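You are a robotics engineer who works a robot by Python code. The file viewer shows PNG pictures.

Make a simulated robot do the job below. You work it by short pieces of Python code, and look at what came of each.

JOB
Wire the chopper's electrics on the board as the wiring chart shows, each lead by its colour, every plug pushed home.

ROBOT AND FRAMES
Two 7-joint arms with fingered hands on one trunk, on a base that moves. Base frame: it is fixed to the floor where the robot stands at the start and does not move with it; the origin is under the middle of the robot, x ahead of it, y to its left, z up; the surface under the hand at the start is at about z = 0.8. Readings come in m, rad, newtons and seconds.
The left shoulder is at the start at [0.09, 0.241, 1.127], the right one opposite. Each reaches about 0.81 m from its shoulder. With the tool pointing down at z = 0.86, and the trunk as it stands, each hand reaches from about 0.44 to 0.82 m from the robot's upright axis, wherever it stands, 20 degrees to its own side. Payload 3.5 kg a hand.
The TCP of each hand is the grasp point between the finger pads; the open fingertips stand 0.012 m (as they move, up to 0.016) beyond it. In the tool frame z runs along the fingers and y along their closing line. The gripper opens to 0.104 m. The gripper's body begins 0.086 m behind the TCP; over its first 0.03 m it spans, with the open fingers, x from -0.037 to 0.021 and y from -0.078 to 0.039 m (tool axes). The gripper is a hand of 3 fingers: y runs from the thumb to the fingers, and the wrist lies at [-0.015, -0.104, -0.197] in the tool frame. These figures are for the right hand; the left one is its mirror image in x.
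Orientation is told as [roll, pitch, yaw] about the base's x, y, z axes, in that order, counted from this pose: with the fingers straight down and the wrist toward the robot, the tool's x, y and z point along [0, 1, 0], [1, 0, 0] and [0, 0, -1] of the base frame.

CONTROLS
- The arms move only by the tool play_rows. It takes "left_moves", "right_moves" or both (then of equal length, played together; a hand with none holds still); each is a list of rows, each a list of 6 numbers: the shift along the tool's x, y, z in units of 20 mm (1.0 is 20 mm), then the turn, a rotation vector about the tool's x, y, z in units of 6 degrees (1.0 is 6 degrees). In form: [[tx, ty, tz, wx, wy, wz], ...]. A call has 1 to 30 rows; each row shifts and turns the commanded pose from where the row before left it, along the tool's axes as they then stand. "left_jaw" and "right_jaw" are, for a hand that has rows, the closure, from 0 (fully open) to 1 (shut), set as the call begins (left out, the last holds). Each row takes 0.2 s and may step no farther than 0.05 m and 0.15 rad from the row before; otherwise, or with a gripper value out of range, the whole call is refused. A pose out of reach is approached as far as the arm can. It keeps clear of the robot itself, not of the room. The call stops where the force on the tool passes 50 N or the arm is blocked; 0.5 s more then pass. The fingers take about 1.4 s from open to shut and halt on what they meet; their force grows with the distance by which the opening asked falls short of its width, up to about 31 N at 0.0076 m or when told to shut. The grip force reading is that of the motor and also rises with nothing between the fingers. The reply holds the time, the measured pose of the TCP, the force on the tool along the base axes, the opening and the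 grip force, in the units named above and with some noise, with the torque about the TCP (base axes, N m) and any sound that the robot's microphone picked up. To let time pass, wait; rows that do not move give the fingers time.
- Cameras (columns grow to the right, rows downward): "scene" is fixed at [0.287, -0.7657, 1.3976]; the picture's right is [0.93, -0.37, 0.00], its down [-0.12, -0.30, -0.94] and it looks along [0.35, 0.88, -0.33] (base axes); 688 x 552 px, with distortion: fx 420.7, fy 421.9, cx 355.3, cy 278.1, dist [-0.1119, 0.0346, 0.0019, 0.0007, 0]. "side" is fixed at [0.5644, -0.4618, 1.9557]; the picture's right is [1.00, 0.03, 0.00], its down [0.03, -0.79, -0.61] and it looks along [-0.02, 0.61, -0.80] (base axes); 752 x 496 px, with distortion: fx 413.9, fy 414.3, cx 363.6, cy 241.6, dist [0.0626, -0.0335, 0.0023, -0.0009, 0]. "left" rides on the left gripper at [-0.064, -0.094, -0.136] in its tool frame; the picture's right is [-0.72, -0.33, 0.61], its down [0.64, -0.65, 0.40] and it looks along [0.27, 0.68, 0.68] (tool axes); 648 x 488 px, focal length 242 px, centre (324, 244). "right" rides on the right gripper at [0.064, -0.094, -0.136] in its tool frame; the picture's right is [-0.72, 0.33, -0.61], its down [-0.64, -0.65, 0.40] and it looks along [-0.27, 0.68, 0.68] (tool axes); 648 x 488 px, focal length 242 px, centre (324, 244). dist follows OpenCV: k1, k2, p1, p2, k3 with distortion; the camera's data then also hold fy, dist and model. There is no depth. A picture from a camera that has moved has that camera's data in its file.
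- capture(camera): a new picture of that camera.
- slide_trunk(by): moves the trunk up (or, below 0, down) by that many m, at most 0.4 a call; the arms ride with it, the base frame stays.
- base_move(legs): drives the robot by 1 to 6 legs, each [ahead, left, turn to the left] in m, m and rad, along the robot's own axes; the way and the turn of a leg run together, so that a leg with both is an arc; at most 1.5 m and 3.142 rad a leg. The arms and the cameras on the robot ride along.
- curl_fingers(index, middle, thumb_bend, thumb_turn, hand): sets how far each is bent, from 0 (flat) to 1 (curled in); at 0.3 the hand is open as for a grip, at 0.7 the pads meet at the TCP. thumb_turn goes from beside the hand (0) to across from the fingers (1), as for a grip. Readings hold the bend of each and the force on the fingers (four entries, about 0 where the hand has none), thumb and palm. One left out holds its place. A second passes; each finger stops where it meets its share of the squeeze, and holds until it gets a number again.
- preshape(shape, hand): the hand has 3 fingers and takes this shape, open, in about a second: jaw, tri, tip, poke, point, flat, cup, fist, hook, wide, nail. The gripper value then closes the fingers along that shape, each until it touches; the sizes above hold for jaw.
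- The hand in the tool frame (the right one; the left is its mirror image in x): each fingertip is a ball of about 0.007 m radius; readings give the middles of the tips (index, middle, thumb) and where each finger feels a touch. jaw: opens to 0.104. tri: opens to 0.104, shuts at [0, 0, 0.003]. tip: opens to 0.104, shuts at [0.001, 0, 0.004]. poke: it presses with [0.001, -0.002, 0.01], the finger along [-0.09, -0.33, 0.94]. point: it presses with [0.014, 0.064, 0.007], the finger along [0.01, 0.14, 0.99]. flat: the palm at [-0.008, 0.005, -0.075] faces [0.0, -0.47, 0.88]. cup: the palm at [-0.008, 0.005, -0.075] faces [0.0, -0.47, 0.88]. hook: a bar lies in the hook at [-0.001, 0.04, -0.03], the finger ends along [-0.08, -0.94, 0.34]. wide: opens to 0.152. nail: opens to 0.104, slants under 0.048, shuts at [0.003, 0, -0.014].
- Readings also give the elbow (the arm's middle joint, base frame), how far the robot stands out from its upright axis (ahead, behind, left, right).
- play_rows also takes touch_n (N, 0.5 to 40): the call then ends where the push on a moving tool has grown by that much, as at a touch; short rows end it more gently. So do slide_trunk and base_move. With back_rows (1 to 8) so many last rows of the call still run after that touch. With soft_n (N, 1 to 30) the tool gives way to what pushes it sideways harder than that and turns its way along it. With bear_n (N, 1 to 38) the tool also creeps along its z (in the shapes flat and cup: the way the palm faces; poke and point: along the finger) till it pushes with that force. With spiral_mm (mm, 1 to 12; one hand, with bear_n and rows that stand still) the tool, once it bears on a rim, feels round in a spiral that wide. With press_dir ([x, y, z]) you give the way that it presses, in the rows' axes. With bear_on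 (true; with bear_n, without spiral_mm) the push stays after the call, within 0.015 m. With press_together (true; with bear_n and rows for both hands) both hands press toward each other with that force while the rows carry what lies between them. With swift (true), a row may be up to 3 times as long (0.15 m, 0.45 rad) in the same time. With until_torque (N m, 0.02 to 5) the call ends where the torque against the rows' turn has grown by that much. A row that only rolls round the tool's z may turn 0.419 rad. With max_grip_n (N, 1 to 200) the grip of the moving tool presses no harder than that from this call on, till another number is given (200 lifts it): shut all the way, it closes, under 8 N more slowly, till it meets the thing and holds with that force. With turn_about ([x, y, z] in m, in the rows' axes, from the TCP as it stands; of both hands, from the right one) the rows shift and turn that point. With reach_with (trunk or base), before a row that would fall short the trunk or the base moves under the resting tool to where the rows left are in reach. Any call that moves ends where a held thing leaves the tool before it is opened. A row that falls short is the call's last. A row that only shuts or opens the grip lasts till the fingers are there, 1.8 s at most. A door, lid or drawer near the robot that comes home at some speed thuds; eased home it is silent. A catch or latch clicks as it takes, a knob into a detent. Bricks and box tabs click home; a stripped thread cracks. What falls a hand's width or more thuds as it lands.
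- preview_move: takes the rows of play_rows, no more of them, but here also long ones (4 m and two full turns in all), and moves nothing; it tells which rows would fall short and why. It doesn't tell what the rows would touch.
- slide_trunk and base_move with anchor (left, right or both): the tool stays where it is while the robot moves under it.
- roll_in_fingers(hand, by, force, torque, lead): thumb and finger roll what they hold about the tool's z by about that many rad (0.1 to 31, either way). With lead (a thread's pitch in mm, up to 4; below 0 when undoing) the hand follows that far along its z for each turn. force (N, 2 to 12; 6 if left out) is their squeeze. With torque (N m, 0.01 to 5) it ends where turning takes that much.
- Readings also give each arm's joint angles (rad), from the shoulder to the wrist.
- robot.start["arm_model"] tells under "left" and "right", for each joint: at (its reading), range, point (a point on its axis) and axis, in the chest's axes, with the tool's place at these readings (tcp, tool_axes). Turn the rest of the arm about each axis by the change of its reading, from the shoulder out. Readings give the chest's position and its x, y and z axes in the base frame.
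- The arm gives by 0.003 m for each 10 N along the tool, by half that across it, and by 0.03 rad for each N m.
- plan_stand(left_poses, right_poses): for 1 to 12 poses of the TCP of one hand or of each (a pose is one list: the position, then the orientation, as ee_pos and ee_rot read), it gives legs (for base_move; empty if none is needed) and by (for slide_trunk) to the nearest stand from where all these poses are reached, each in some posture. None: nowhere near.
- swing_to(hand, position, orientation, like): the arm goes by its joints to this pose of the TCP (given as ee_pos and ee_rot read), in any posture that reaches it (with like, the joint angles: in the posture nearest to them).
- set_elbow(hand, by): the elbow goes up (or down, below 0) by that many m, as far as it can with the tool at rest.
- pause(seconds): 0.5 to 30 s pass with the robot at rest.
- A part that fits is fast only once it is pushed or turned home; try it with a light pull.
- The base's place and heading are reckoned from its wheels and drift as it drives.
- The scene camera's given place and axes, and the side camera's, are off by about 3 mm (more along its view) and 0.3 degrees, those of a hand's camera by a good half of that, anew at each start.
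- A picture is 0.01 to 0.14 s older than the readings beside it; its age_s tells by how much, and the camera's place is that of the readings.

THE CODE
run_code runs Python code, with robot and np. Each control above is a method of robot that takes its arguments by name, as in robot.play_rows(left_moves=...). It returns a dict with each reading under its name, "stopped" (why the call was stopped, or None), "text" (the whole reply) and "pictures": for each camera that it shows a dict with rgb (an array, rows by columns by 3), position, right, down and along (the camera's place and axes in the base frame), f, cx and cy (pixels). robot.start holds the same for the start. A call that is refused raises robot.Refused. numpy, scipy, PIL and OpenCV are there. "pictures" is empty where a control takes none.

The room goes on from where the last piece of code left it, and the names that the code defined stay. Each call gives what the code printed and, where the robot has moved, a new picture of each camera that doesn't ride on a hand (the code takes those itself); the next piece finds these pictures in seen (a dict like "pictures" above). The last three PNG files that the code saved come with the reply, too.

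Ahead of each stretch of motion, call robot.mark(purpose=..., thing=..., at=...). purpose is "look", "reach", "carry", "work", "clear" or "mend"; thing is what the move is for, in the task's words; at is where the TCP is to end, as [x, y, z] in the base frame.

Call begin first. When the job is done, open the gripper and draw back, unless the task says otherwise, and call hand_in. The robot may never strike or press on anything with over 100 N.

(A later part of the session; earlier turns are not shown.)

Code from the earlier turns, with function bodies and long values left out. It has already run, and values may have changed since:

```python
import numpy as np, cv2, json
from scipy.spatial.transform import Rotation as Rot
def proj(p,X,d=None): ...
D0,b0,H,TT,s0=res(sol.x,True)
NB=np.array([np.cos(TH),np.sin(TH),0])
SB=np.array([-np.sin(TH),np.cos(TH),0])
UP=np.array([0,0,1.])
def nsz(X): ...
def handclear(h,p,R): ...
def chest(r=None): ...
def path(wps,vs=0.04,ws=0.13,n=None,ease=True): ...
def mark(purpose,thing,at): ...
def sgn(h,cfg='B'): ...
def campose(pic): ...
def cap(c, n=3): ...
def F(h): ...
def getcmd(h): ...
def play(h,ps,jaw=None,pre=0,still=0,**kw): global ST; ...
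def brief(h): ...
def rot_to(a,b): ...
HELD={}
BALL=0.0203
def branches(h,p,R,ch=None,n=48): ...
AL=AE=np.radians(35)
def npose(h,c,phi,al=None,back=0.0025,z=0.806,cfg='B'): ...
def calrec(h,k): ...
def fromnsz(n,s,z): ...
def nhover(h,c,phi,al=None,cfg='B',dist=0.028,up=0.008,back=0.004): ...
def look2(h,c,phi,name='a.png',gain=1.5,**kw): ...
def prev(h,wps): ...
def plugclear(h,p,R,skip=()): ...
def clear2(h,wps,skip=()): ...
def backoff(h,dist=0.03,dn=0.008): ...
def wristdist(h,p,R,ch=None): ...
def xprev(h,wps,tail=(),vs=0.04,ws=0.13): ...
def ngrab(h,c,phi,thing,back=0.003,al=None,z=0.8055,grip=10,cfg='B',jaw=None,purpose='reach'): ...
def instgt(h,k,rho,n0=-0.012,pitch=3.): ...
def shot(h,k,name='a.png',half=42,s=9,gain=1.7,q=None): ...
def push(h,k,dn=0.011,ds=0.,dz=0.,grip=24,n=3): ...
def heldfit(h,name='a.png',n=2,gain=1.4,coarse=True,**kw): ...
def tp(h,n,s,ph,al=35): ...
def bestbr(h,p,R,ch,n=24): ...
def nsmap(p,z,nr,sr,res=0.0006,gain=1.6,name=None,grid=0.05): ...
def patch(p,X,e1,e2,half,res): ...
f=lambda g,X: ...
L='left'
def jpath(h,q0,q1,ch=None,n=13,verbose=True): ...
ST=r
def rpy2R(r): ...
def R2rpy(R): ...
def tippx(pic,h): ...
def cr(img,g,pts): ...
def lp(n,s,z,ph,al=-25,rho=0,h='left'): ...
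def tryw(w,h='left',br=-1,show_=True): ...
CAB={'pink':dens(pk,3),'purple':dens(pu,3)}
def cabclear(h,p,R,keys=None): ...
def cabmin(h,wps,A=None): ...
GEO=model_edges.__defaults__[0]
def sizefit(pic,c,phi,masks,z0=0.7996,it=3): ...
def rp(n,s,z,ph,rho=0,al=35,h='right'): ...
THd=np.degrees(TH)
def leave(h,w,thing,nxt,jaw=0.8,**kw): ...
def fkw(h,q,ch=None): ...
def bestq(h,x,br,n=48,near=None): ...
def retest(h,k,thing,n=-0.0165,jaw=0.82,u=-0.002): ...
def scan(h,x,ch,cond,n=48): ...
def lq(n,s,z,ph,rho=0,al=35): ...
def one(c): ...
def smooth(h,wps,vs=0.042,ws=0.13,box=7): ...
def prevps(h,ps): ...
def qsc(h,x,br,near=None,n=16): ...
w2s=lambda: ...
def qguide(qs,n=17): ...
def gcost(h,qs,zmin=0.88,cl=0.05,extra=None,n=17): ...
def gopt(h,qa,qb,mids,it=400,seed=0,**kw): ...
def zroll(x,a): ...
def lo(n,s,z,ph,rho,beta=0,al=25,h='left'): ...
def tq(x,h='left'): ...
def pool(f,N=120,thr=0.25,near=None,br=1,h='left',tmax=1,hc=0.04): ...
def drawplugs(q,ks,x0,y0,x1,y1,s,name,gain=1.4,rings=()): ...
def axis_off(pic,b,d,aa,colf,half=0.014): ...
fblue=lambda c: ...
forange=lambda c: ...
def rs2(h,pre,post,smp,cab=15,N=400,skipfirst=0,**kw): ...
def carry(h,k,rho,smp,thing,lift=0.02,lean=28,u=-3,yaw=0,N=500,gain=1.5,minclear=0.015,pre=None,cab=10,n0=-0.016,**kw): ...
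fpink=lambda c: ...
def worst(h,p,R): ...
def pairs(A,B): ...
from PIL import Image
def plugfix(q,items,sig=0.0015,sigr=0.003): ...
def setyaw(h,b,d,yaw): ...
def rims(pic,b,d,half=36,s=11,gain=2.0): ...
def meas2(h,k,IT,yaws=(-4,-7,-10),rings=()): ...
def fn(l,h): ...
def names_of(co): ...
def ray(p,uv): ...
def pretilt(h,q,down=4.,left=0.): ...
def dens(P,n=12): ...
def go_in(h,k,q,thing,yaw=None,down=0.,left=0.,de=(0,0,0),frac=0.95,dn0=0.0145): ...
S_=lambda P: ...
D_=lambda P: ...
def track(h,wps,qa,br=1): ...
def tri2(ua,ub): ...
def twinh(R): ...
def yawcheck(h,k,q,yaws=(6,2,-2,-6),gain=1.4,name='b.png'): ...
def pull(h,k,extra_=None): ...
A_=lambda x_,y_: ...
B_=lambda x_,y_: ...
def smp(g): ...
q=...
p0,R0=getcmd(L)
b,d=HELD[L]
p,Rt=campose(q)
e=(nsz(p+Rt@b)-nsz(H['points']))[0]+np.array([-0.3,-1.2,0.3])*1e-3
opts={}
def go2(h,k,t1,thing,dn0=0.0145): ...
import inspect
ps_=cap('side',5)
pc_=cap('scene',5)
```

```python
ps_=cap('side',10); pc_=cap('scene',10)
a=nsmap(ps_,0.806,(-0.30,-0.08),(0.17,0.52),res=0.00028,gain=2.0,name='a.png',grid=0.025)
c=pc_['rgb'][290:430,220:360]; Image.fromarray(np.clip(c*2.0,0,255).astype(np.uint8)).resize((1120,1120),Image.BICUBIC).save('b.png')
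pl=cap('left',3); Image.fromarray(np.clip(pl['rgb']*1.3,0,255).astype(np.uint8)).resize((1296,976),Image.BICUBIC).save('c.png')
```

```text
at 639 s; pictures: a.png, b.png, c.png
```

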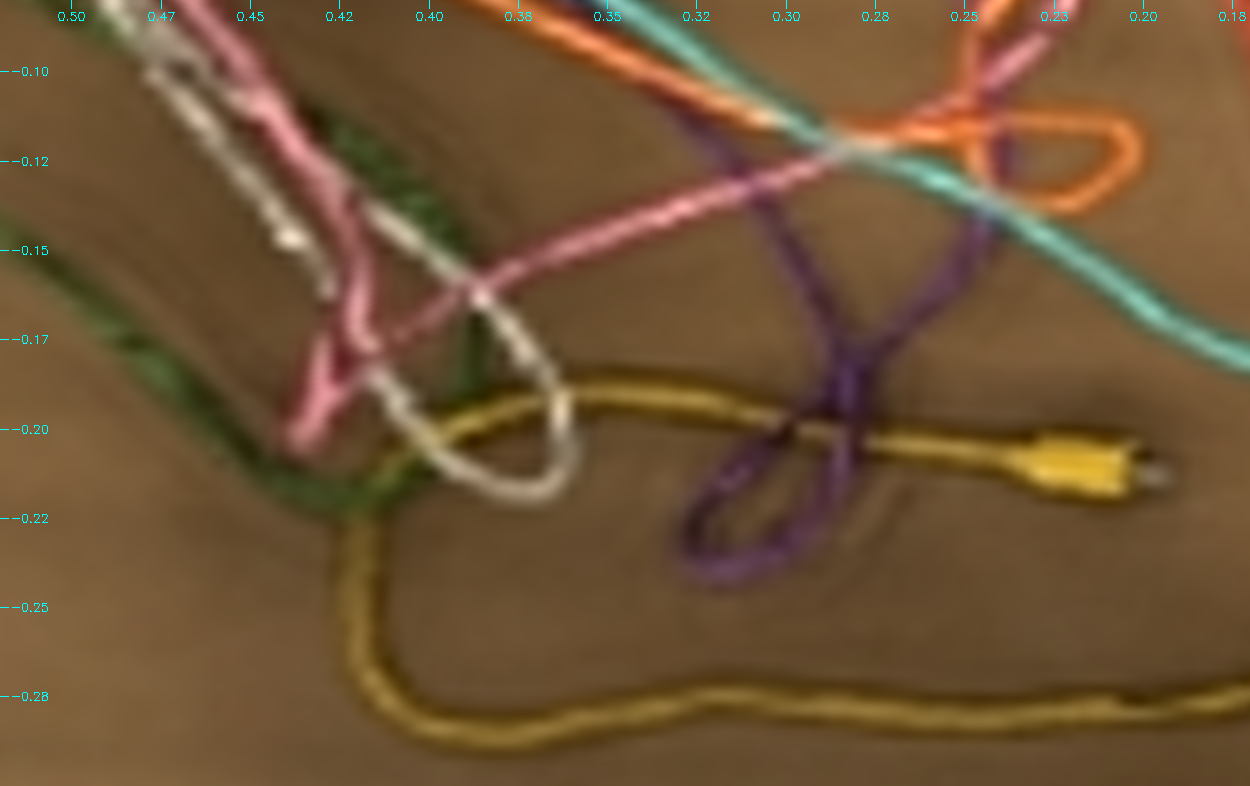

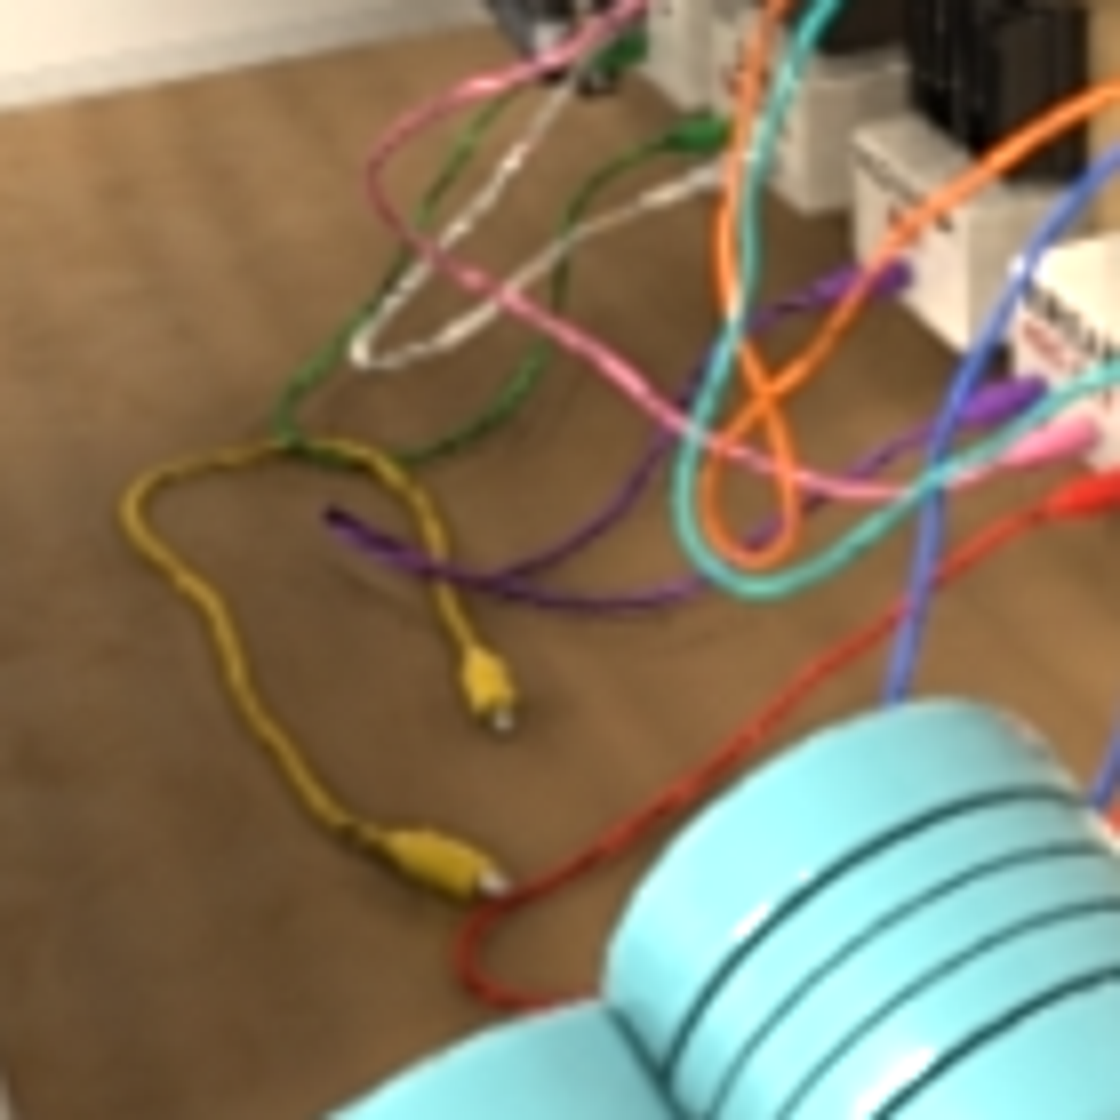

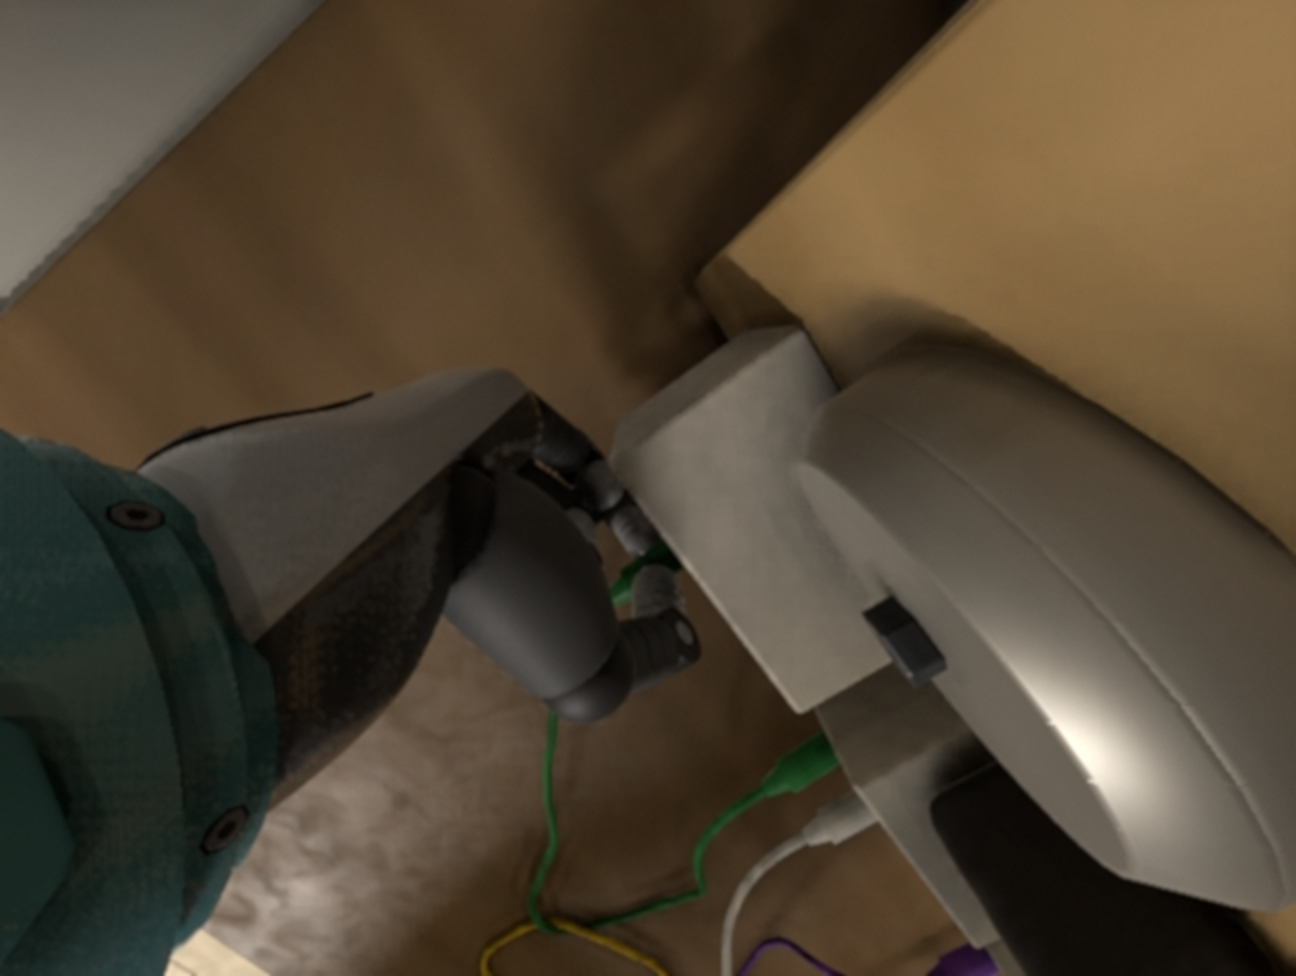

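```python
ch=chest(); print(BALL,GEO,AL)
print('Y1')
for ph in (-97,-90,-84):
    for al in (10,15,20,25,30,35):
        x=tp(L,-0.210,0.2175,ph,al)[1]; cc=cabclear(L,*x); k_=min(cc,key=cc.get)
        print(ph,al,bestbr(L,*x,ch),k_,cc[k_],'wd %.3f'%wristdist(L,*x,ch),end=' | ')
    print()
keep=HELD[L]
def fake(al,lev=0.024,u=-2,h=L):
    s=sgn(h,'B'); a=np.radians(al); d=np.array([s*np.cos(a),0,np.sin(a)]); return (np.array([s*0.0036,-0.0025,-0.014])+u*1e-3*np.array([s*np.sin(a),0,-np.cos(a)])+lev*d,d)
for k in ('i_head','headlamp'):
    print(k)
    for al in (8,12,16,22,28):
        HELD[L]=fake(al); print(al,end=': ')
        for rho in (40,50,60,70,80,90):
            x=instgt(L,k,rho,n0=0.007); print(rho,bestbr(L,*x,ch,12),'%.0f,%.0f'%(handclear(L,*x)*1e3,min(.099,plugclear(L,*x))*1e3),end=' | ')
        print()
HELD[L]=keep
```

```text
0.0203 {'RB': 0.0066, 'LB': 0.0131, 'RP': 0.00275, 'BALL': 0.0199} 0.6108652381980153
Y1
-97 10  0.2/ 0.3 purple 24 wd 0.297 | -97 15  0.1/ 0.3 purple 23 wd 0.296 | -97 20  0.1/ 0.3 white 17 wd 0.296 | -97 25  0.1/ 0.3 white 11 wd 0.298 | -97 30  0.2/ 0.4 white 5 wd 0.301 | -97 35  0.2/ 0.4 white 0 wd 0.306 | 
-90 10  0.2/ 0.3 purple 21 wd 0.297 | -90 15  0.1/ 0.3 purple 19 wd 0.293 | -90 20  0.0/ 0.3 purple 17 wd 0.291 | -90 25 -1.0/ 0.3 white 14 wd 0.291 | -90 30  0.0/ 0.3 white 9 wd 0.292 | -90 35  0.1/ 0.3 white 5 wd 0.295 | 
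-84 10  0.3/ 0.3 purple 17 wd 0.298 | -84 15  0.2/ 0.3 purple 15 wd 0.293 | -84 20  0.0/ 0.3 purple 14 wd 0.289 | -84 25 -1.0/ 0.3 purple 12 wd 0.287 | -84 30 -1.0/ 0.3 purple 10 wd 0.287 | -84 35 -1.0/ 0.3 purple 9 wd 0.288 | 
i_head
8: 40  0.4/ 0.4 7,14 | 50  0.4/ 0.4 7,18 | 60  0.2/ 0.2 7,22 | 70  0.1/ 0.1 7,25 | 80  0.0/ 0.0 -10,28 | 90  0.0/ 0.0 -29,31 | 
12: 40  0.4/ 0.4 9,14 | 50  0.5/ 0.5 9,18 | 60  0.3/ 0.3 10,21 | 70  0.2/ 0.2 10,25 | 80  0.1/ 0.1 -11,28 | 90  0.1/ 0.1 -20,31 | 
16: 40  0.5/ 0.5 9,14 | 50  0.5/ 0.5 9,18 | 60  0.4/ 0.4 10,21 | 70  0.3/ 0.3 10,25 | 80  0.2/ 0.2 -5,28 | 90  0.2/ 0.2 -18,31 | 
22: 40  0.5/ 0.4 9,14 | 50  0.7/ 0.4 9,18 | 60  0.5/ 0.5 10,21 | 70  0.4/ 0.4 11,25 | 80  0.4/ 0.4 -1,28 | 90  0.4/ 0.4 -18,31 | 
28: 40  0.5/ 0.3 10,13 | 50  0.7/ 0.3 10,17 | 60  0.6/ 0.3 11,21 | 70  0.5/ 0.4 11,24 | 80  0.5/ 0.5 5,27 | 90  0.5/ 0.5 -5,30 | 
headlamp
8: 40  0.2/ 0.2 -12,99 | 50  0.2/ 0.2 -17,99 | 60  0.3/ 0.3 -11,99 | 70  0.3/ 0.3 5,99 | 80 -1.0/-1.0 5,99 | 90 -1.0/-1.0 5,99 | 
12: 40  0.3/ 0.3 -10,99 | 50  0.3/ 0.3 -15,99 | 60  0.3/ 0.3 -9,99 | 70  0.4/ 0.4 8,99 | 80  0.3/ 0.3 8,99 | 90  0.0/ 0.0 8,99 | 
16: 40  0.4/ 0.4 -9,99 | 50  0.3/ 0.3 -14,99 | 60  0.4/ 0.4 -7,99 | 70  0.5/ 0.5 10,99 | 80  0.4/ 0.4 10,99 | 90  0.3/ 0.3 10,99 | 
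22: 40  0.4/ 0.4 -6,99 | 50  0.4/ 0.4 -12,99 | 60  0.5/ 0.5 -4,99 | 70  0.5/ 0.5 11,99 | 80  0.6/ 0.6 11,99 | 90  0.5/ 0.4 11,99 | 
28: 40  0.4/ 0.4 1,99 | 50  0.5/ 0.5 -2,99 | 60  0.6/ 0.6 3,99 | 70  0.5/ 0.5 11,99 | 80  0.5/ 0.5 11,99 | 90  0.5/ 0.5 11,99 | 
at 639 s; pictures: none, as the robot has not moved
```

```python
def ovl(p,box,s,gain=1.8):
    x0,y0,x1,y1=box; a=np.ascontiguousarray(cv2.resize(np.clip(p['rgb'][y0:y1,x0:x1]*gain,0,255).astype(np.uint8),None,fx=s,fy=s,interpolation=cv2.INTER_CUBIC))
    for k,C in CAB.items():
        for u in proj(p,np.array(C))[::2]: cv2.circle(a,(int((u[0]-x0+.5)*s),int((u[1]-y0+.5)*s)),2,(0,0,0) if k!='purple' else (255,255,255),-1)
    return a
A_=ovl(pc_,(220,270,400,430),5); B2=ovl(ps_,(290,170,440,370),4)
Image.fromarray(np.hstack([A_,B2])).save('a.png')
print(ST['left_joint angles'])
for ph,al in((-90,10),(-90,14),(-86,12),(-97,12)):
    x=tp(L,-0.210,0.2175,ph,al)[1]; print(ph,al,branches(L,*x,ch))
print([ (j['range']) for j in robot.start['arm_model']['left']['joints']] if 'joints' in robot.start['arm_model']['left'] else robot.start['arm_model']['left'])
```

```text
[1.716, 0.84, -1.92, 0.609, -0.857, 1.295, -1.817]
-90 10 {(0, -1): (np.float64(0.34), [0.78, 0.54, -1.12, 2.28, 0.21, -1.62, 1.32], [0.25, 0.48, 0.9]), (1, 1): (np.float64(-0.41), [0.1, -0.23, -0.38, 2.28, 2.86, 1.57, -2.91], [0.12, 0.25, 0.83]), (-1, 1): (np.float64(0.21), [1.92, 0.38, -2.3, 2.28, -2.65, 1.2, -0.79], [0.39, 0.45, 1.15])}
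-90 14 {(0, -1): (np.float64(0.32), [1.83, 0.49, -2.23, 2.29, 0.41, -1.2, 2.3], [0.37, 0.48, 1.12]), (-1, 1): (np.float64(0.13), [1.92, 0.41, -2.34, 2.29, -2.73, 1.15, -0.72], [0.38, 0.46, 1.15])}
-86 12 {(0, -1): (np.float64(0.33), [1.81, 0.45, -2.2, 2.28, 0.47, -1.29, 2.33], [0.38, 0.47, 1.12]), (1, 1): (np.float64(-0.41), [0.08, -0.23, -0.39, 2.28, 2.84, 1.56, -2.83], [0.11, 0.25, 0.83]), (-1, 1): (np.float64(0.2), [1.9, 0.38, -2.3, 2.28, -2.66, 1.24, -0.7], [0.39, 0.45, 1.14])}
-97 12 {(0, -1): (np.float64(0.34), [0.77, 0.6, -1.09, 2.28, 0.3, -1.47, 1.23], [0.25, 0.49, 0.91]), (-1, 1): (np.float64(0.14), [1.74, 0.57, -2.12, 2.28, -2.72, 1.16, -1.09], [0.36, 0.5, 1.1])}
{'at': [0.58311, 2.16334, 0.56392, 1.86227, 2.18777, -1.61862, 0.55309], 'range': [[-1.15192, 2.96706], [-0.40143, 2.56563], [-2.56563, 2.56563], [0.03491, 2.51327], [-2.86234, 2.86234], [-2.00713, 2.00713], [-3.00197, 3.00197]], 'point': [[0.02, 0.1735, 0.0], [0.02, 0.2405, 0.0], [-0.0078, 0.3156, 0.0422], [-0.0595, 0.4821, 0.1646], [-0.0169, 0.4558, 0.2437], [0.0835, 0.3565, 0.3698], [0.1245, 0.3565, 0.3332]], 'axis': [[0.0, -1.0, 0.0], [0.8348, 0.0, 0.5506], [0.3075, -0.8295, -0.4663], [0.8322, 0.4721, -0.2909], [-0.5303, 0.5243, -0.6662], [-0.3495, -0.8511, -0.3917], [-0.7462, 0.0, 0.6657]], 'slides': [False, False, False, False, False, False, False], 'tcp': [0.2245, 0.3414, 0.1968], 'tool_axes': [[-0.0003, 1.0, -0.0003], [0.9807, 0.0004, 0.1953], [0.1953, -0.0003, -0.9807]]}
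at 639 s; pictures: a.png
```

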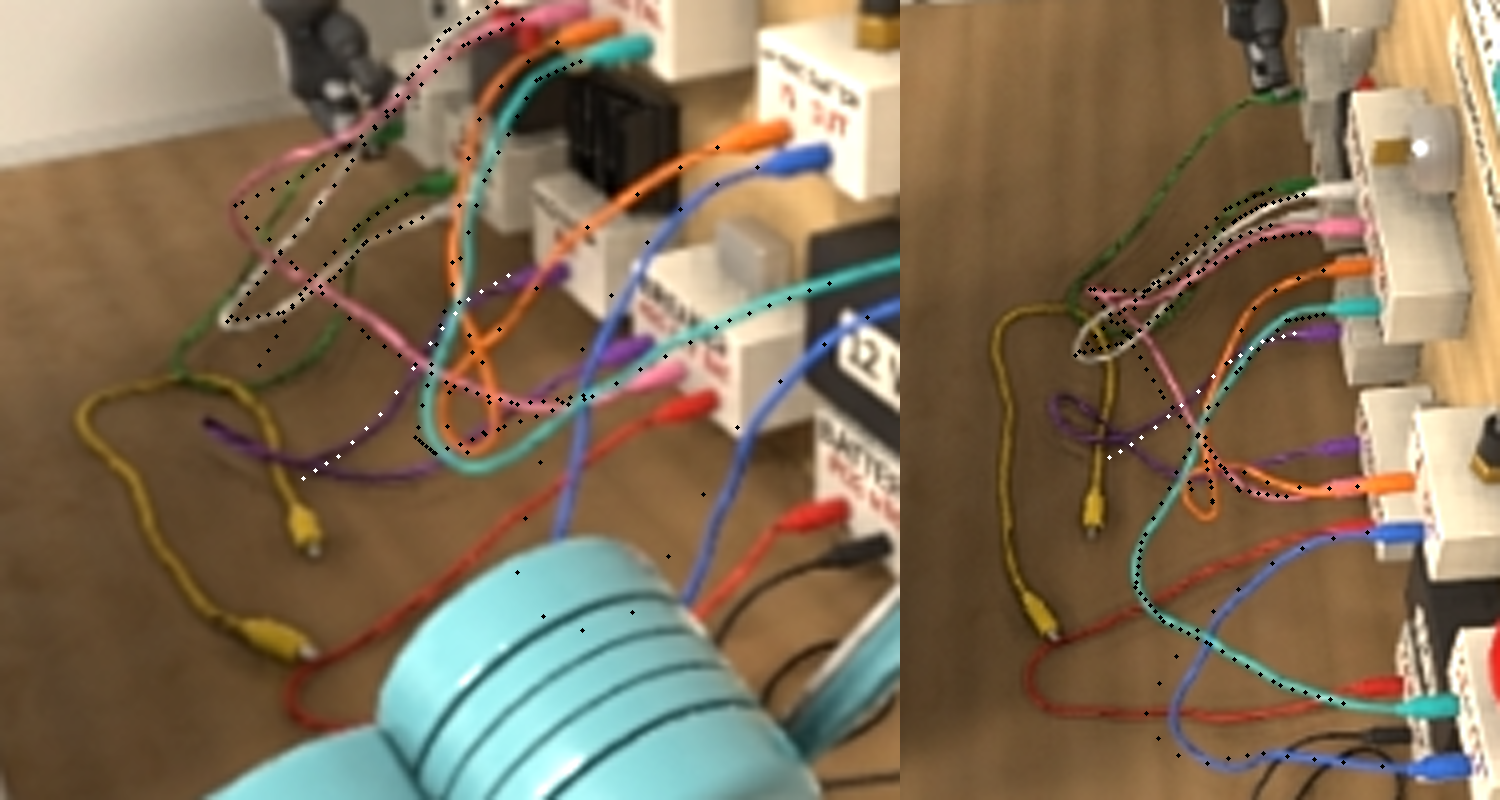

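```python
pd_=pc_
def sidepx(n,s): return proj(ps_,fromnsz(n,s,0.806)[None])[0]
print('purple tip',tri2((261.2,354.3),sidepx(-0.236,0.322)),'cross',tri2((281,362.5),sidepx(-0.18,0.282)))
print('pink out',tri2((266.3,311.5),sidepx(-0.203,0.436)),'white',tri2((264.4,334.4),sidepx(-0.217,0.372)))
bo=backoff(L); print([ (round(handclear(L,*x)*1e3,1)) for x in path([getcmd(L),bo],n=5,ease=False)], prev(L,[bo])[:2])
```

```text
purple tip (array([-0.234,  0.303,  0.834]), np.float64(0.0015)) cross (array([-0.182,  0.286,  0.802]), np.float64(0.0049))
pink out (array([-0.201,  0.332,  0.942]), np.float64(0.0005)) white (array([-0.215,  0.318,  0.882]), np.float64(0.0009))
[np.float64(3.5), np.float64(9.3), np.float64(15.2), np.float64(17.8), np.float64(20.5), np.float64(23.1)] (True, 'every row is in reach')
at 639 s; pictures: scene, side
```

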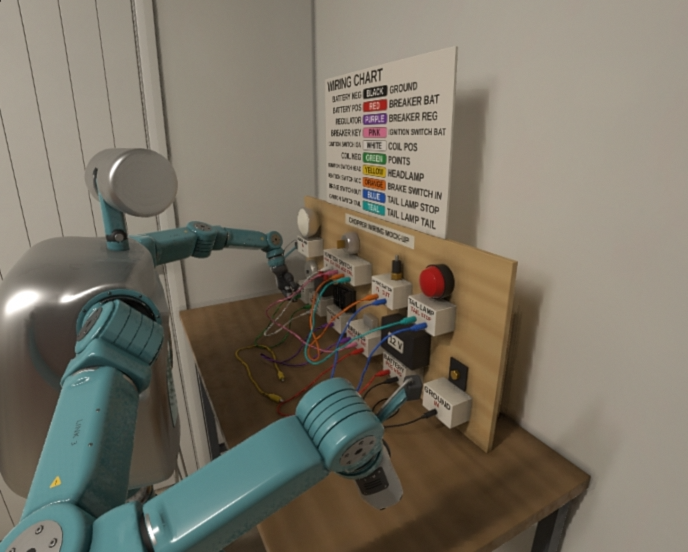

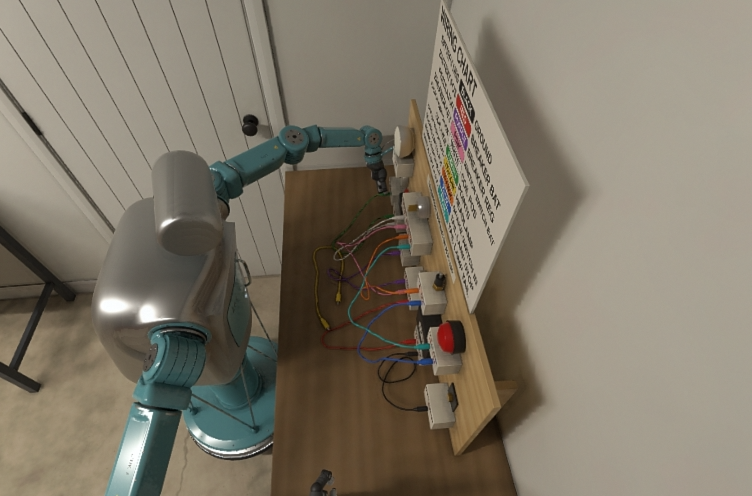

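```python
CAB['purple2']=dens([(-0.182,0.284,0.812),(-0.215,0.281,0.82),(-0.234,0.29,0.83),(-0.234,0.305,0.834),(-0.21,0.305,0.822),(-0.182,0.284,0.806),(-0.15,0.25,0.806),(-0.1,0.23,0.83)])
CAB['white2']=dens([(-0.193,0.335,0.9),(-0.215,0.32,0.883),(-0.205,0.31,0.878),(-0.17,0.33,0.872)])
CAB['pink2']=dens([(-0.127,0.306,0.99),(-0.175,0.318,0.972),(-0.201,0.332,0.944),(-0.19,0.32,0.915)])
CAB['green2']=dens([(-0.045,0.6,0.856),(-0.1,0.56,0.83),(-0.16,0.49,0.812),(-0.22,0.425,0.808)])
c=fromnsz(-0.210,0.2175,0.806); phi=-97+THd
for al in (8,12,16):
    for off in (0,8,13):
        G_=npose(L,c,phi+off,np.radians(al),0.004,0.8058); Hv=nhover(L,c,phi+off,np.radians(al),up=0.012)
        print(al,off,'%.2f %.2f'%(qsc(L,G_,1)[0],qsc(L,Hv,1)[0]),min(cabclear(L,*G_).items(),key=lambda t:t[1]),min(cabclear(L,*Hv).items(),key=lambda t:t[1]))
for P in ((-0.24,0.48,0.93),(-0.27,0.40,0.92),(-0.28,0.32,0.89),(-0.26,0.25,0.87),(-0.22,0.32,1.0),(-0.22,0.24,0.93)):
    print(P)
    for ph in (-30,-50,-70,-90):
        print('   ',ph,[ '%.2f'%qsc(L,lq(*P,ph,rho,12),1,n=8)[0] for rho in (-15,0,15,30,45)],min(cabclear(L,*lq(*P,ph,15,12)).values()))
```

```text
8 0 0.19 0.27 ('purple', 24) ('pink', 27)
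8 8 0.25 0.27 ('purple', 20) ('pink', 26)
8 13 0.30 0.28 ('purple', 17) ('pink', 26)
12 0 0.14 0.26 ('purple', 23) ('pink', 22)
12 8 0.18 0.25 ('purple', 18) ('pink', 22)
12 13 0.22 0.25 ('purple', 15) ('pink', 23)
16 0 0.10 0.22 ('purple', 21) ('pink', 18)
16 8 0.09 0.21 ('purple', 17) ('pink', 19)
16 13 0.13 0.23 ('purple', 14) ('pink', 19)
(-0.24, 0.48, 0.93)
    -30 ['-1.00', '-1.00', '0.10', '0.26', '0.43'] 119
    -50 ['-1.00', '-1.00', '0.13', '0.32', '0.47'] 115
    -70 ['-1.00', '-1.00', '0.19', '0.40', '0.46'] 112
    -90 ['-1.00', '0.13', '0.29', '0.46', '0.45'] 110
(-0.27, 0.4, 0.92)
    -30 ['-1.00', '-1.00', '-1.00', '-1.00', '0.20'] 86
    -50 ['-1.00', '-1.00', '-1.00', '0.12', '0.30'] 90
    -70 ['-1.00', '-1.00', '-1.00', '0.18', '0.39'] 80
    -90 ['-1.00', '-1.00', '-1.00', '0.26', '0.47'] 65
(-0.28, 0.32, 0.89)
    -30 ['-0.11', '-1.00', '-1.00', '-1.00', '0.13'] 46
    -50 ['-1.00', '-1.00', '-1.00', '-1.00', '0.22'] 35
    -70 ['-1.00', '-1.00', '-1.00', '0.13', '0.32'] 22
    -90 ['-1.00', '-1.00', '-1.00', '0.20', '0.41'] 15
(-0.26, 0.25, 0.87)
    -30 ['0.01', '0.19', '0.24', '0.22', '0.26'] 22
    -50 ['-0.13', '0.07', '0.17', '0.24', '0.35'] 19
    -70 ['-1.00', '-1.00', '0.14', '0.28', '0.45'] 20
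    -90 ['-1.00', '-1.00', '0.16', '0.34', '0.53'] 28
(-0.22, 0.32, 1.0)
    -30 ['0.07', '0.22', '0.25', '0.31', '0.38'] 35
    -50 ['-1.00', '-1.00', '0.20', '0.34', '0.49'] 29
    -70 ['-1.00', '-1.00', '0.21', '0.40', '0.48'] 23
    -90 ['-1.00', '-1.00', '0.26', '0.47', '0.41'] 21
(-0.22, 0.24, 0.93)
    -30 ['0.12', '0.26', '0.36', '0.36', '0.40'] 30
    -50 ['0.05', '0.25', '0.29', '0.34', '0.50'] 26
    -70 ['-1.00', '0.15', '0.27', '0.43', '0.52'] 29
    -90 ['-1.00', '0.12', '0.29', '0.50', '0.45'] 34
at 639 s; pictures: none, as the robot has not moved
```

```python
alY=np.radians(12); phiG=phi+6
G_=npose(L,c,phiG,alY,0.004,0.8058); Hv=nhover(L,c,phiG,alY,up=0.012)
def smp(g):
    U_=g.uniform
    return [lq(U_(-0.22,-0.15),U_(0.48,0.55),U_(0.89,0.96),U_(-45,-20),U_(42,55),U_(10,18)),
            lq(U_(-0.28,-0.23),U_(0.30,0.36),U_(0.91,1.0),U_(-80,-55),U_(30,45),U_(8,14)),
            lq(U_(-0.25,-0.215),U_(0.225,0.255),U_(0.87,0.92),U_(-90,-75),U_(10,24),U_(8,13))]
w=rs2(L,[backoff(L)],[Hv],smp,cab=16,minclear=0.012,tail=[G_],skip=('points',))
if w:
    print(clear2(L,w,skip=('points',))); print(cabmin(L,w))
    tr=track(L,path([getcmd(L)]+w,ease=False)[::2],np.array(ST['left_joint angles'])); print([round(t[0],2) for t in tr] if tr else None)
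```

```text
60 keep off the loops
try 1 rows 20 [([-0.156, 0.506, 0.936], [-45.0, 51.0]), ([-0.273, 0.298, 0.947], [-70.0, 38.0]), ([-0.219, 0.232, 0.872], [-86.0, 14.0])]
[(3, 87), (14, 99), (29, 99), (26, 99), (17, 99), (37, 99), (60, 99), (85, 99), (119, 99), (129, 99), (131, 99), (134, 99), (136, 99), (138, 99), (132, 99), (119, 99), (100, 99), (81, 99), (64, 99), (49, 99), (40, 99)]
16
[np.float64(0.29), np.float64(0.53), np.float64(0.44), np.float64(0.32), np.float64(0.42), np.float64(0.38), np.float64(0.24), np.float64(0.22), np.float64(0.28), np.float64(0.27)]
at 639 s; pictures: scene, side
```

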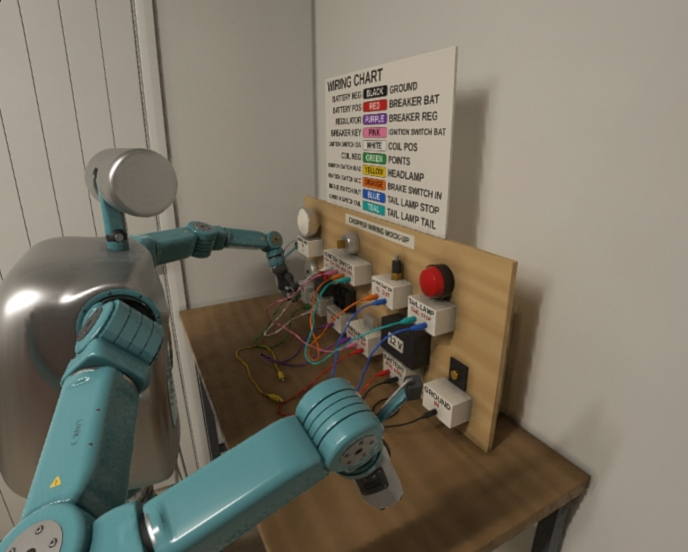

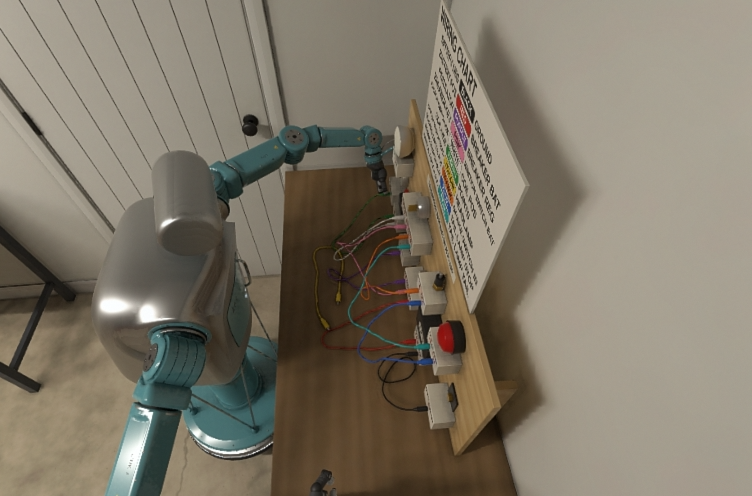

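```python
w2=[w[0],(w[1][0]-0.025*NB,w[1][1])]+w[2:]
ok,t,_=xprev(L,w2,[G_]); print(ok,t,[x[0] for x in clear2(L,w2,skip=('points',))][:8],cabmin(L,w2))
if ok and cabmin(L,w2)>=14: w=w2
r=leave(L,w,'green lead','yellow lead',jaw=0.80)
print(r['stopped'])
if not r['stopped']:
    c,phi,q=look2(L,c,phi); print(nsz(c),phi-THd)
    Image.fromarray(np.clip(q['rgb']*1.4,0,255).astype(np.uint8)).resize((1296,976),Image.BICUBIC).save('b.png')
```

```text
True every row is in reach [3, 14, 31, 30, 29, 52, 77, 101] 16
t 644.8 left pos [0.4614, 0.1968, 0.8356] F(n,s,z) [ 0.1 -0.5  0.4] w 0.0214 gf 0.0 touch None []
[1.878, 0.56, -2.105, 2.36, -2.573, 1.244, -0.99]
None
plug [0.4595 0.1869 0.8061] phi -90.8 pitch 0.0 n 55 mad 0.15
[[-0.2124596   0.21612074  0.80614858]] -97.41990288521225
at 645 s; pictures: scene, side, a.png, b.png
```

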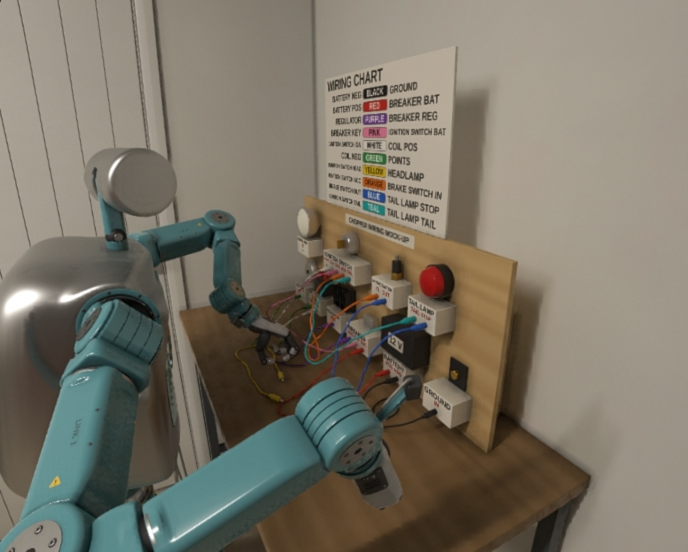

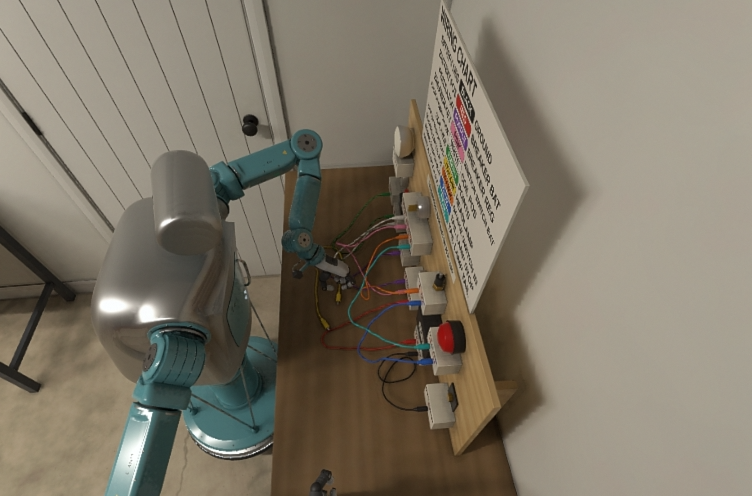

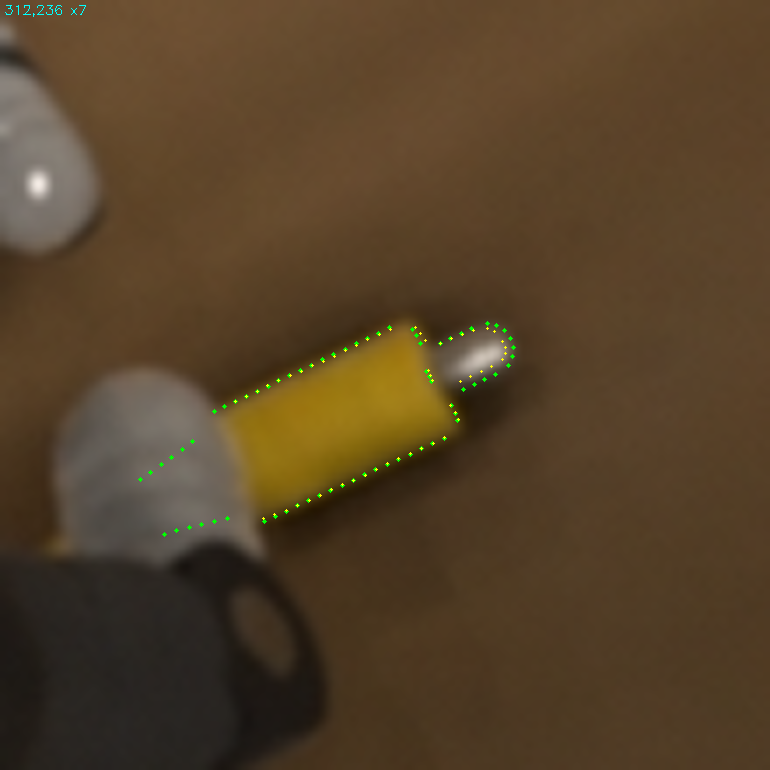

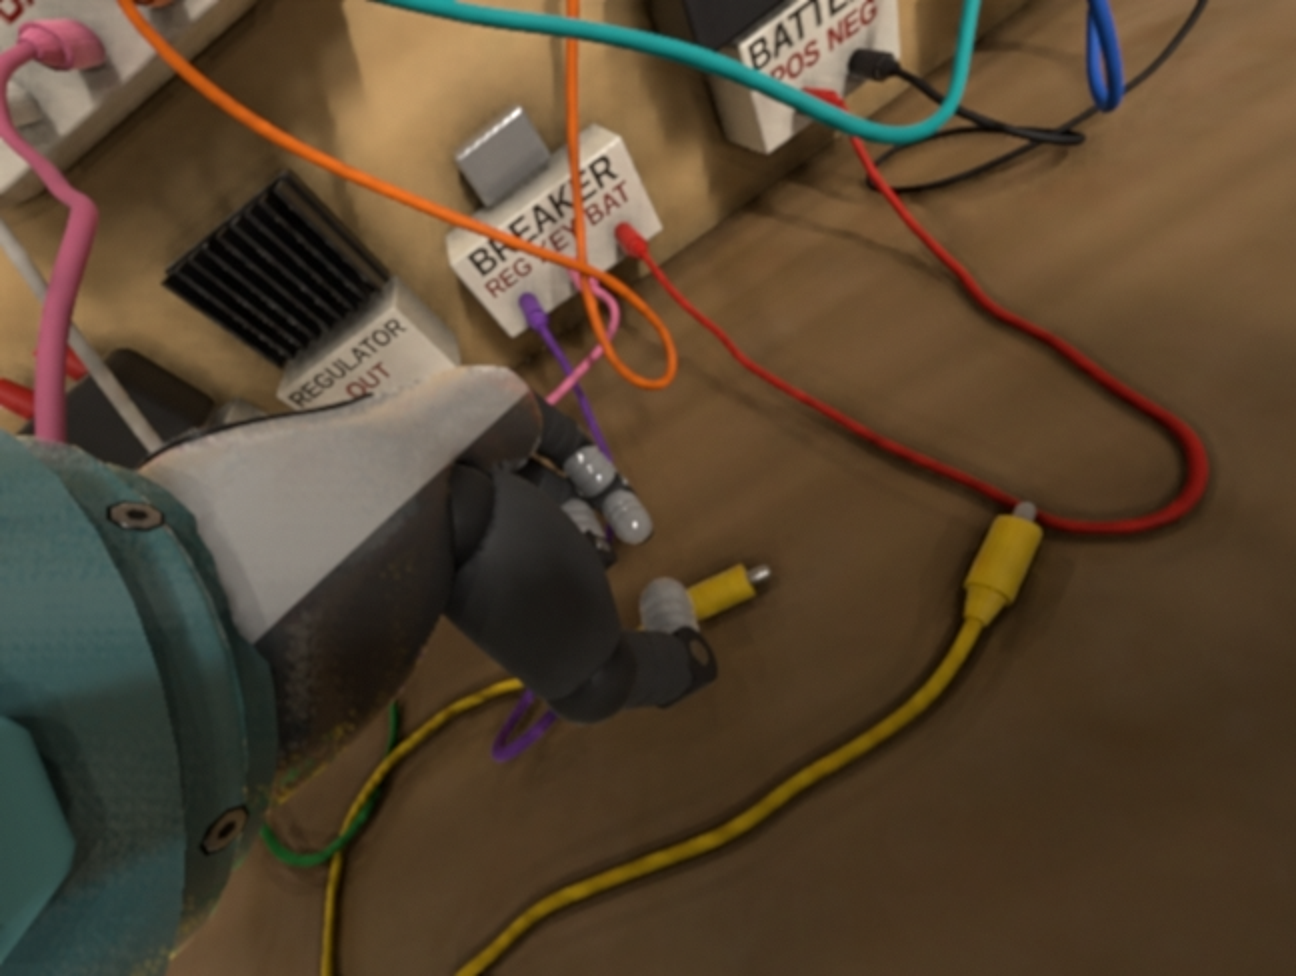

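```python
ch=chest(); print(ch, robot.start.get('chest'), [k for k in robot.start.keys()])
def onp(p,uv,z=0.806):
    o,v=ray(p,uv); return o+v*(z-o[2])/v[2]
t_=onp(q,(1025/2,512/2)); e_=onp(q,(985/2,612/2)); print(nsz(t_),nsz(e_),np.degrees(np.arctan2(*(t_-e_)[[1,0]]))-THd)
for (n_,s_) in ((-0.255,0.13),(-0.27,0.17),(-0.265,0.21),(-0.25,0.24)):
    print(n_,s_)
    for ph in (-45,-57,-70,-85,-100):
        print('  ',ph,' | '.join(bestbr(L,*tp(L,n_,s_,ph,al)[1],ch,12)+' %.2f'%wristdist(L,*tp(L,n_,s_,ph,al)[1],ch) for al in (0,8,16,25,35)))
```

```text
(array([0.1198, 0.0867, 1.1306]), array([[ 9.73701720e-01, -1.17102101e-01,  1.95427884e-01],
       [ 1.14806441e-01,  9.93119881e-01,  2.30734481e-02],
       [-1.96785266e-01, -3.02761730e-05,  9.80446611e-01]])) None ['stopped', 'text', 'time', 'left_ee_pos', 'left_ee_rot', 'left_ft_force', 'left_wrist_torque', 'left_gripper_width', 'left_finger_force', 'left_shape', 'left_bend', 'left_finger forces', 'left_fingertips', 'left_joint angles', 'left_elbow', 'right_ee_pos', 'right_ee_rot', 'right_ft_force', 'right_wrist_torque', 'right_gripper_width', 'right_finger_force', 'right_shape', 'right_bend', 'right_finger forces', 'right_fingertips', 'right_joint angles', 'right_elbow', 'trunk travel left (down, up)', 'robot x, y, heading', 'stands out', 'chest position', 'chest axes', 'pictures', 'arm_model']
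[[-0.24401591  0.11479263  0.806     ]] [[-0.26316594  0.14636461  0.806     ]] -58.761039350639116
-0.255 0.13
   -45  0.2/ 0.1 0.41 |  0.2/-0.6 0.38 |  0.2/-0.5 0.37 |  0.0/ 0.0 0.35 | -0.1/-0.1 0.34
   -57  0.2/ 0.2 0.39 |  0.2/ 0.1 0.36 |  0.1/ 0.1 0.34 |  0.1/ 0.1 0.33 | -0.0/-0.0 0.32
   -70  0.2/ 0.2 0.36 |  0.2/ 0.2 0.34 |  0.2/ 0.2 0.33 |  0.1/ 0.1 0.31 |  0.0/ 0.1 0.30
   -85  0.3/ 0.3 0.34 |  0.3/ 0.3 0.33 |  0.3/ 0.3 0.31 |  0.1/ 0.3 0.30 | -1.0/ 0.3 0.29
   -100  0.3/ 0.3 0.33 |  0.3/ 0.4 0.31 |  0.2/ 0.4 0.31 | -1.0/ 0.4 0.30 | -1.0/ 0.4 0.30
-0.27 0.17
   -45  0.2/ 0.0 0.37 |  0.2/-1.0 0.35 |  0.0/ 0.0 0.33 | -0.1/-0.1 0.31 | -0.2/-0.2 0.30
   -57  0.2/ 0.1 0.35 |  0.1/ 0.0 0.33 |  0.0/ 0.0 0.31 | -0.1/-0.1 0.29 | -0.1/-0.1 0.28
   -70  0.2/ 0.2 0.33 |  0.1/ 0.1 0.31 |  0.1/ 0.1 0.29 |  0.0/ 0.0 0.28 | -0.1/-0.0 0.27
   -85  0.2/ 0.2 0.31 |  0.2/ 0.2 0.29 |  0.1/ 0.1 0.28 | -1.0/ 0.2 0.27 | -1.0/ 0.2 0.27
   -100  0.2/ 0.2 0.29 |  0.2/ 0.3 0.28 |  0.0/ 0.2 0.27 | -1.0/ 0.2 0.27 |  0.0/ 0.3 0.28
-0.265 0.21
   -45  0.3/-1.0 0.34 |  0.2/-0.0 0.32 |  0.1/ 0.0 0.30 | -0.0/-0.0 0.29 | -0.2/-0.2 0.28
   -57  0.3/ 0.1 0.32 |  0.2/ 0.1 0.30 |  0.1/ 0.1 0.28 | -0.0/-0.0 0.27 | -0.1/-0.1 0.26
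   -70  0.2/ 0.2 0.30 |  0.1/ 0.1 0.28 |  0.1/ 0.1 0.27 |  0.0/ 0.0 0.26 | -0.2/ 0.0 0.25
   -85  0.2/ 0.2 0.28 |  0.2/ 0.2 0.27 |  0.1/ 0.2 0.26 | -1.0/ 0.2 0.25 | -1.0/ 0.2 0.25
   -100  0.2/ 0.2 0.27 |  0.1/ 0.2 0.26 | -1.0/ 0.2 0.26 |  0.0/ 0.2 0.26 |  0.2/ 0.2 0.27
-0.25 0.24
   -45  0.3/ 0.0 0.33 |  0.3/ 0.1 0.31 |  0.2/ 0.1 0.29 |  0.1/ 0.1 0.27 | -0.0/-0.0 0.27
   -57  0.3/ 0.1 0.31 |  0.2/ 0.1 0.29 |  0.2/ 0.2 0.27 |  0.1/ 0.1 0.26 |  0.0/ 0.0 0.25
   -70  0.2/ 0.2 0.29 |  0.2/ 0.2 0.27 |  0.1/ 0.2 0.26 |  0.0/ 0.2 0.25 | -1.0/ 0.1 0.25
   -85  0.2/ 0.2 0.27 |  0.2/ 0.2 0.26 |  0.0/ 0.2 0.26 | -1.0/ 0.2 0.25 | -1.0/ 0.2 0.26
   -100  0.2/ 0.2 0.27 |  0.1/ 0.2 0.26 |  0.0/ 0.2 0.26 |  0.1/ 0.2 0.27 |  0.3/ 0.3 0.28
at 645 s; pictures: none, as the robot has not moved
```

```python
print(ST['trunk travel left (down, up)'])
for (n_,s_,ph) in ((-0.255,0.13,-60),(-0.265,0.15,-68),(-0.272,0.17,-75),(-0.27,0.19,-85),(-0.265,0.21,-85),(-0.265,0.21,-75)):
    o_=[]
    for al in (8,12,16,20):
        c2=fromnsz(n_,s_,0.806); h2=nhover(L,c2,ph+THd,np.radians(al),up=0.012); g2=npose(L,c2,ph+THd,np.radians(al),0.004,0.8058)
        ok,t,_=xprev(L,[h2],[g2]); o_.append(ok)
    print(n_,s_,ph,o_)
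for off in (0,3,6):
    g1=npose(L,c,phi+off,alY,0.0045,0.8203); g2=npose(L,c,phi+off,alY,0.0045,0.8058); print(off,prev(L,[g1,g2,(g2[0]+0.02*UP,g2[1])])[:2])
```

```text
[-0.223, 0.531]
-0.255 0.13 -60 [True, True, False, False]
-0.265 0.15 -68 [True, False, False, False]
-0.272 0.17 -75 [True, True, False, True]
-0.27 0.19 -85 [True, True, True, False]
-0.265 0.21 -85 [True, True, False, False]
-0.265 0.21 -75 [True, True, True, False]
0 (True, 'every row is in reach')
3 (True, 'every row is in reach')
6 (True, 'every row is in reach')
at 645 s; pictures: scene, side
```

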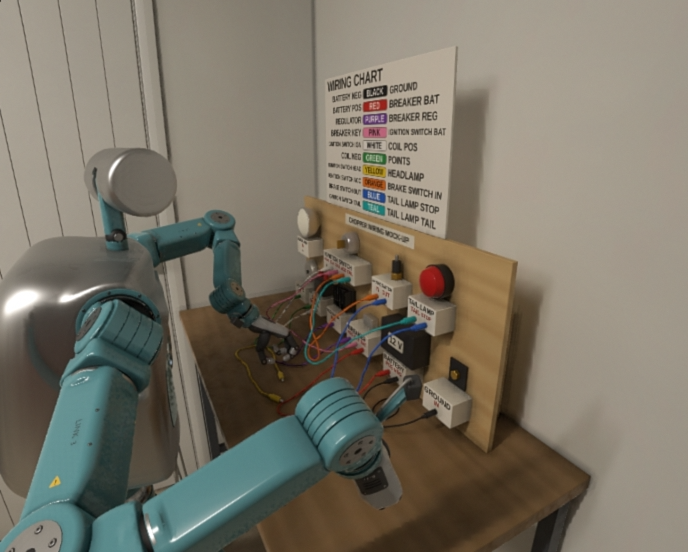

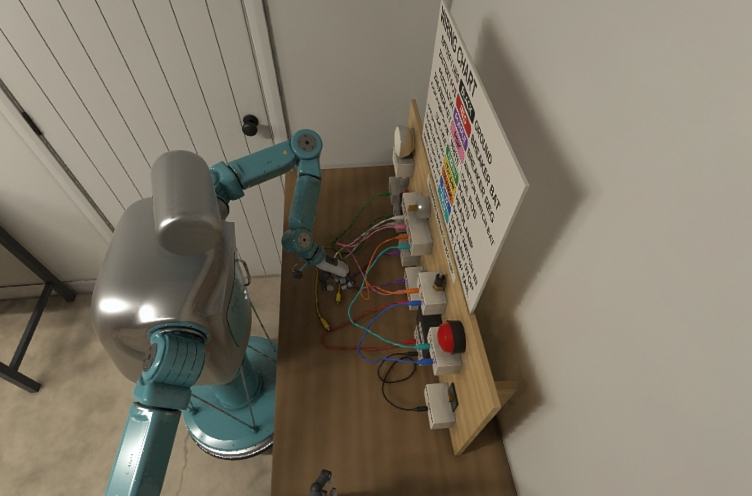

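```python
for al_,off in ((15,3),(14,4),(12,3)):
    alY=np.radians(al_); g1=npose(L,c,phi+off,alY,0.0045,0.8203); g2=npose(L,c,phi+off,alY,0.0045,0.8058)
    ok=prev(L,[g1,g2,(g2[0]+0.02*UP,g2[1])])[0] and xprev(L,[g1,g2],[(g2[0]+0.01*UP,g2[1])],vs=0.014)[0]; print(al_,off,ok,'%.2f'%qsc(L,g2,1)[0],min(cabclear(L,*g2).items(),key=lambda t:t[1]))
    if ok: break
if ok:
    r=ngrab(L,c,phi+off,'yellow lead',back=0.0045,z=0.8058,al=alY); brief(L); print(ST['left_joint angles'])
    b,d=heldfit(L); print(b,d,'lever',(b-np.array([sgn(L,'B')*0.0036,-0.0025,-0.014]))@d)
```

```text
15 3 True 0.10 ('purple', 20)
t 646.2 left pos [0.4598, 0.1896, 0.7941] F(n,s,z) [-0.5 -0.6  0.1] w 0.0214 gf 0.1 touch None []
   ff [0.1, 0.0, 0.0, 0.0, 0.0, 0.0] pinch z 0.8087
t 648.1 left pos [0.4605, 0.1901, 0.7937] F(n,s,z) [-0.1 -0.6 -0.7] w 0.0068 gf 10.6 touch [[-3.0, 5.2, -12.5], None, [-3.5, -7.4, -14.0]] []
   ff [8.0, 0.0, 0.1, 0.0, 8.5, 0.0] tips [[-3.1, 9.7, -13.8], [-3.2, -13.4, -16.1]]
t 648.1 left pos [0.4605, 0.1901, 0.7937] F(n,s,z) [-0.1 -0.6 -0.7] w 0.0068 gf 10.6 touch [[-3.0, 5.2, -12.5], None, [-3.5, -7.4, -14.0]] []
[1.761, 0.571, -2.166, 2.29, -2.761, 1.138, -0.976]
ball [-24.8   0.2  -0.7] yaw 4.2 (prior -1.5) pitch 8.3 lever 25.4 u -2.8 dy 0.2 n 55 mad 0.51 
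[-0.02475021  0.00024775 -0.00073808] [-0.89077124  0.07336597  0.44849083] lever 0.024989444364415317
at 648 s; pictures: scene, side, a.png
```

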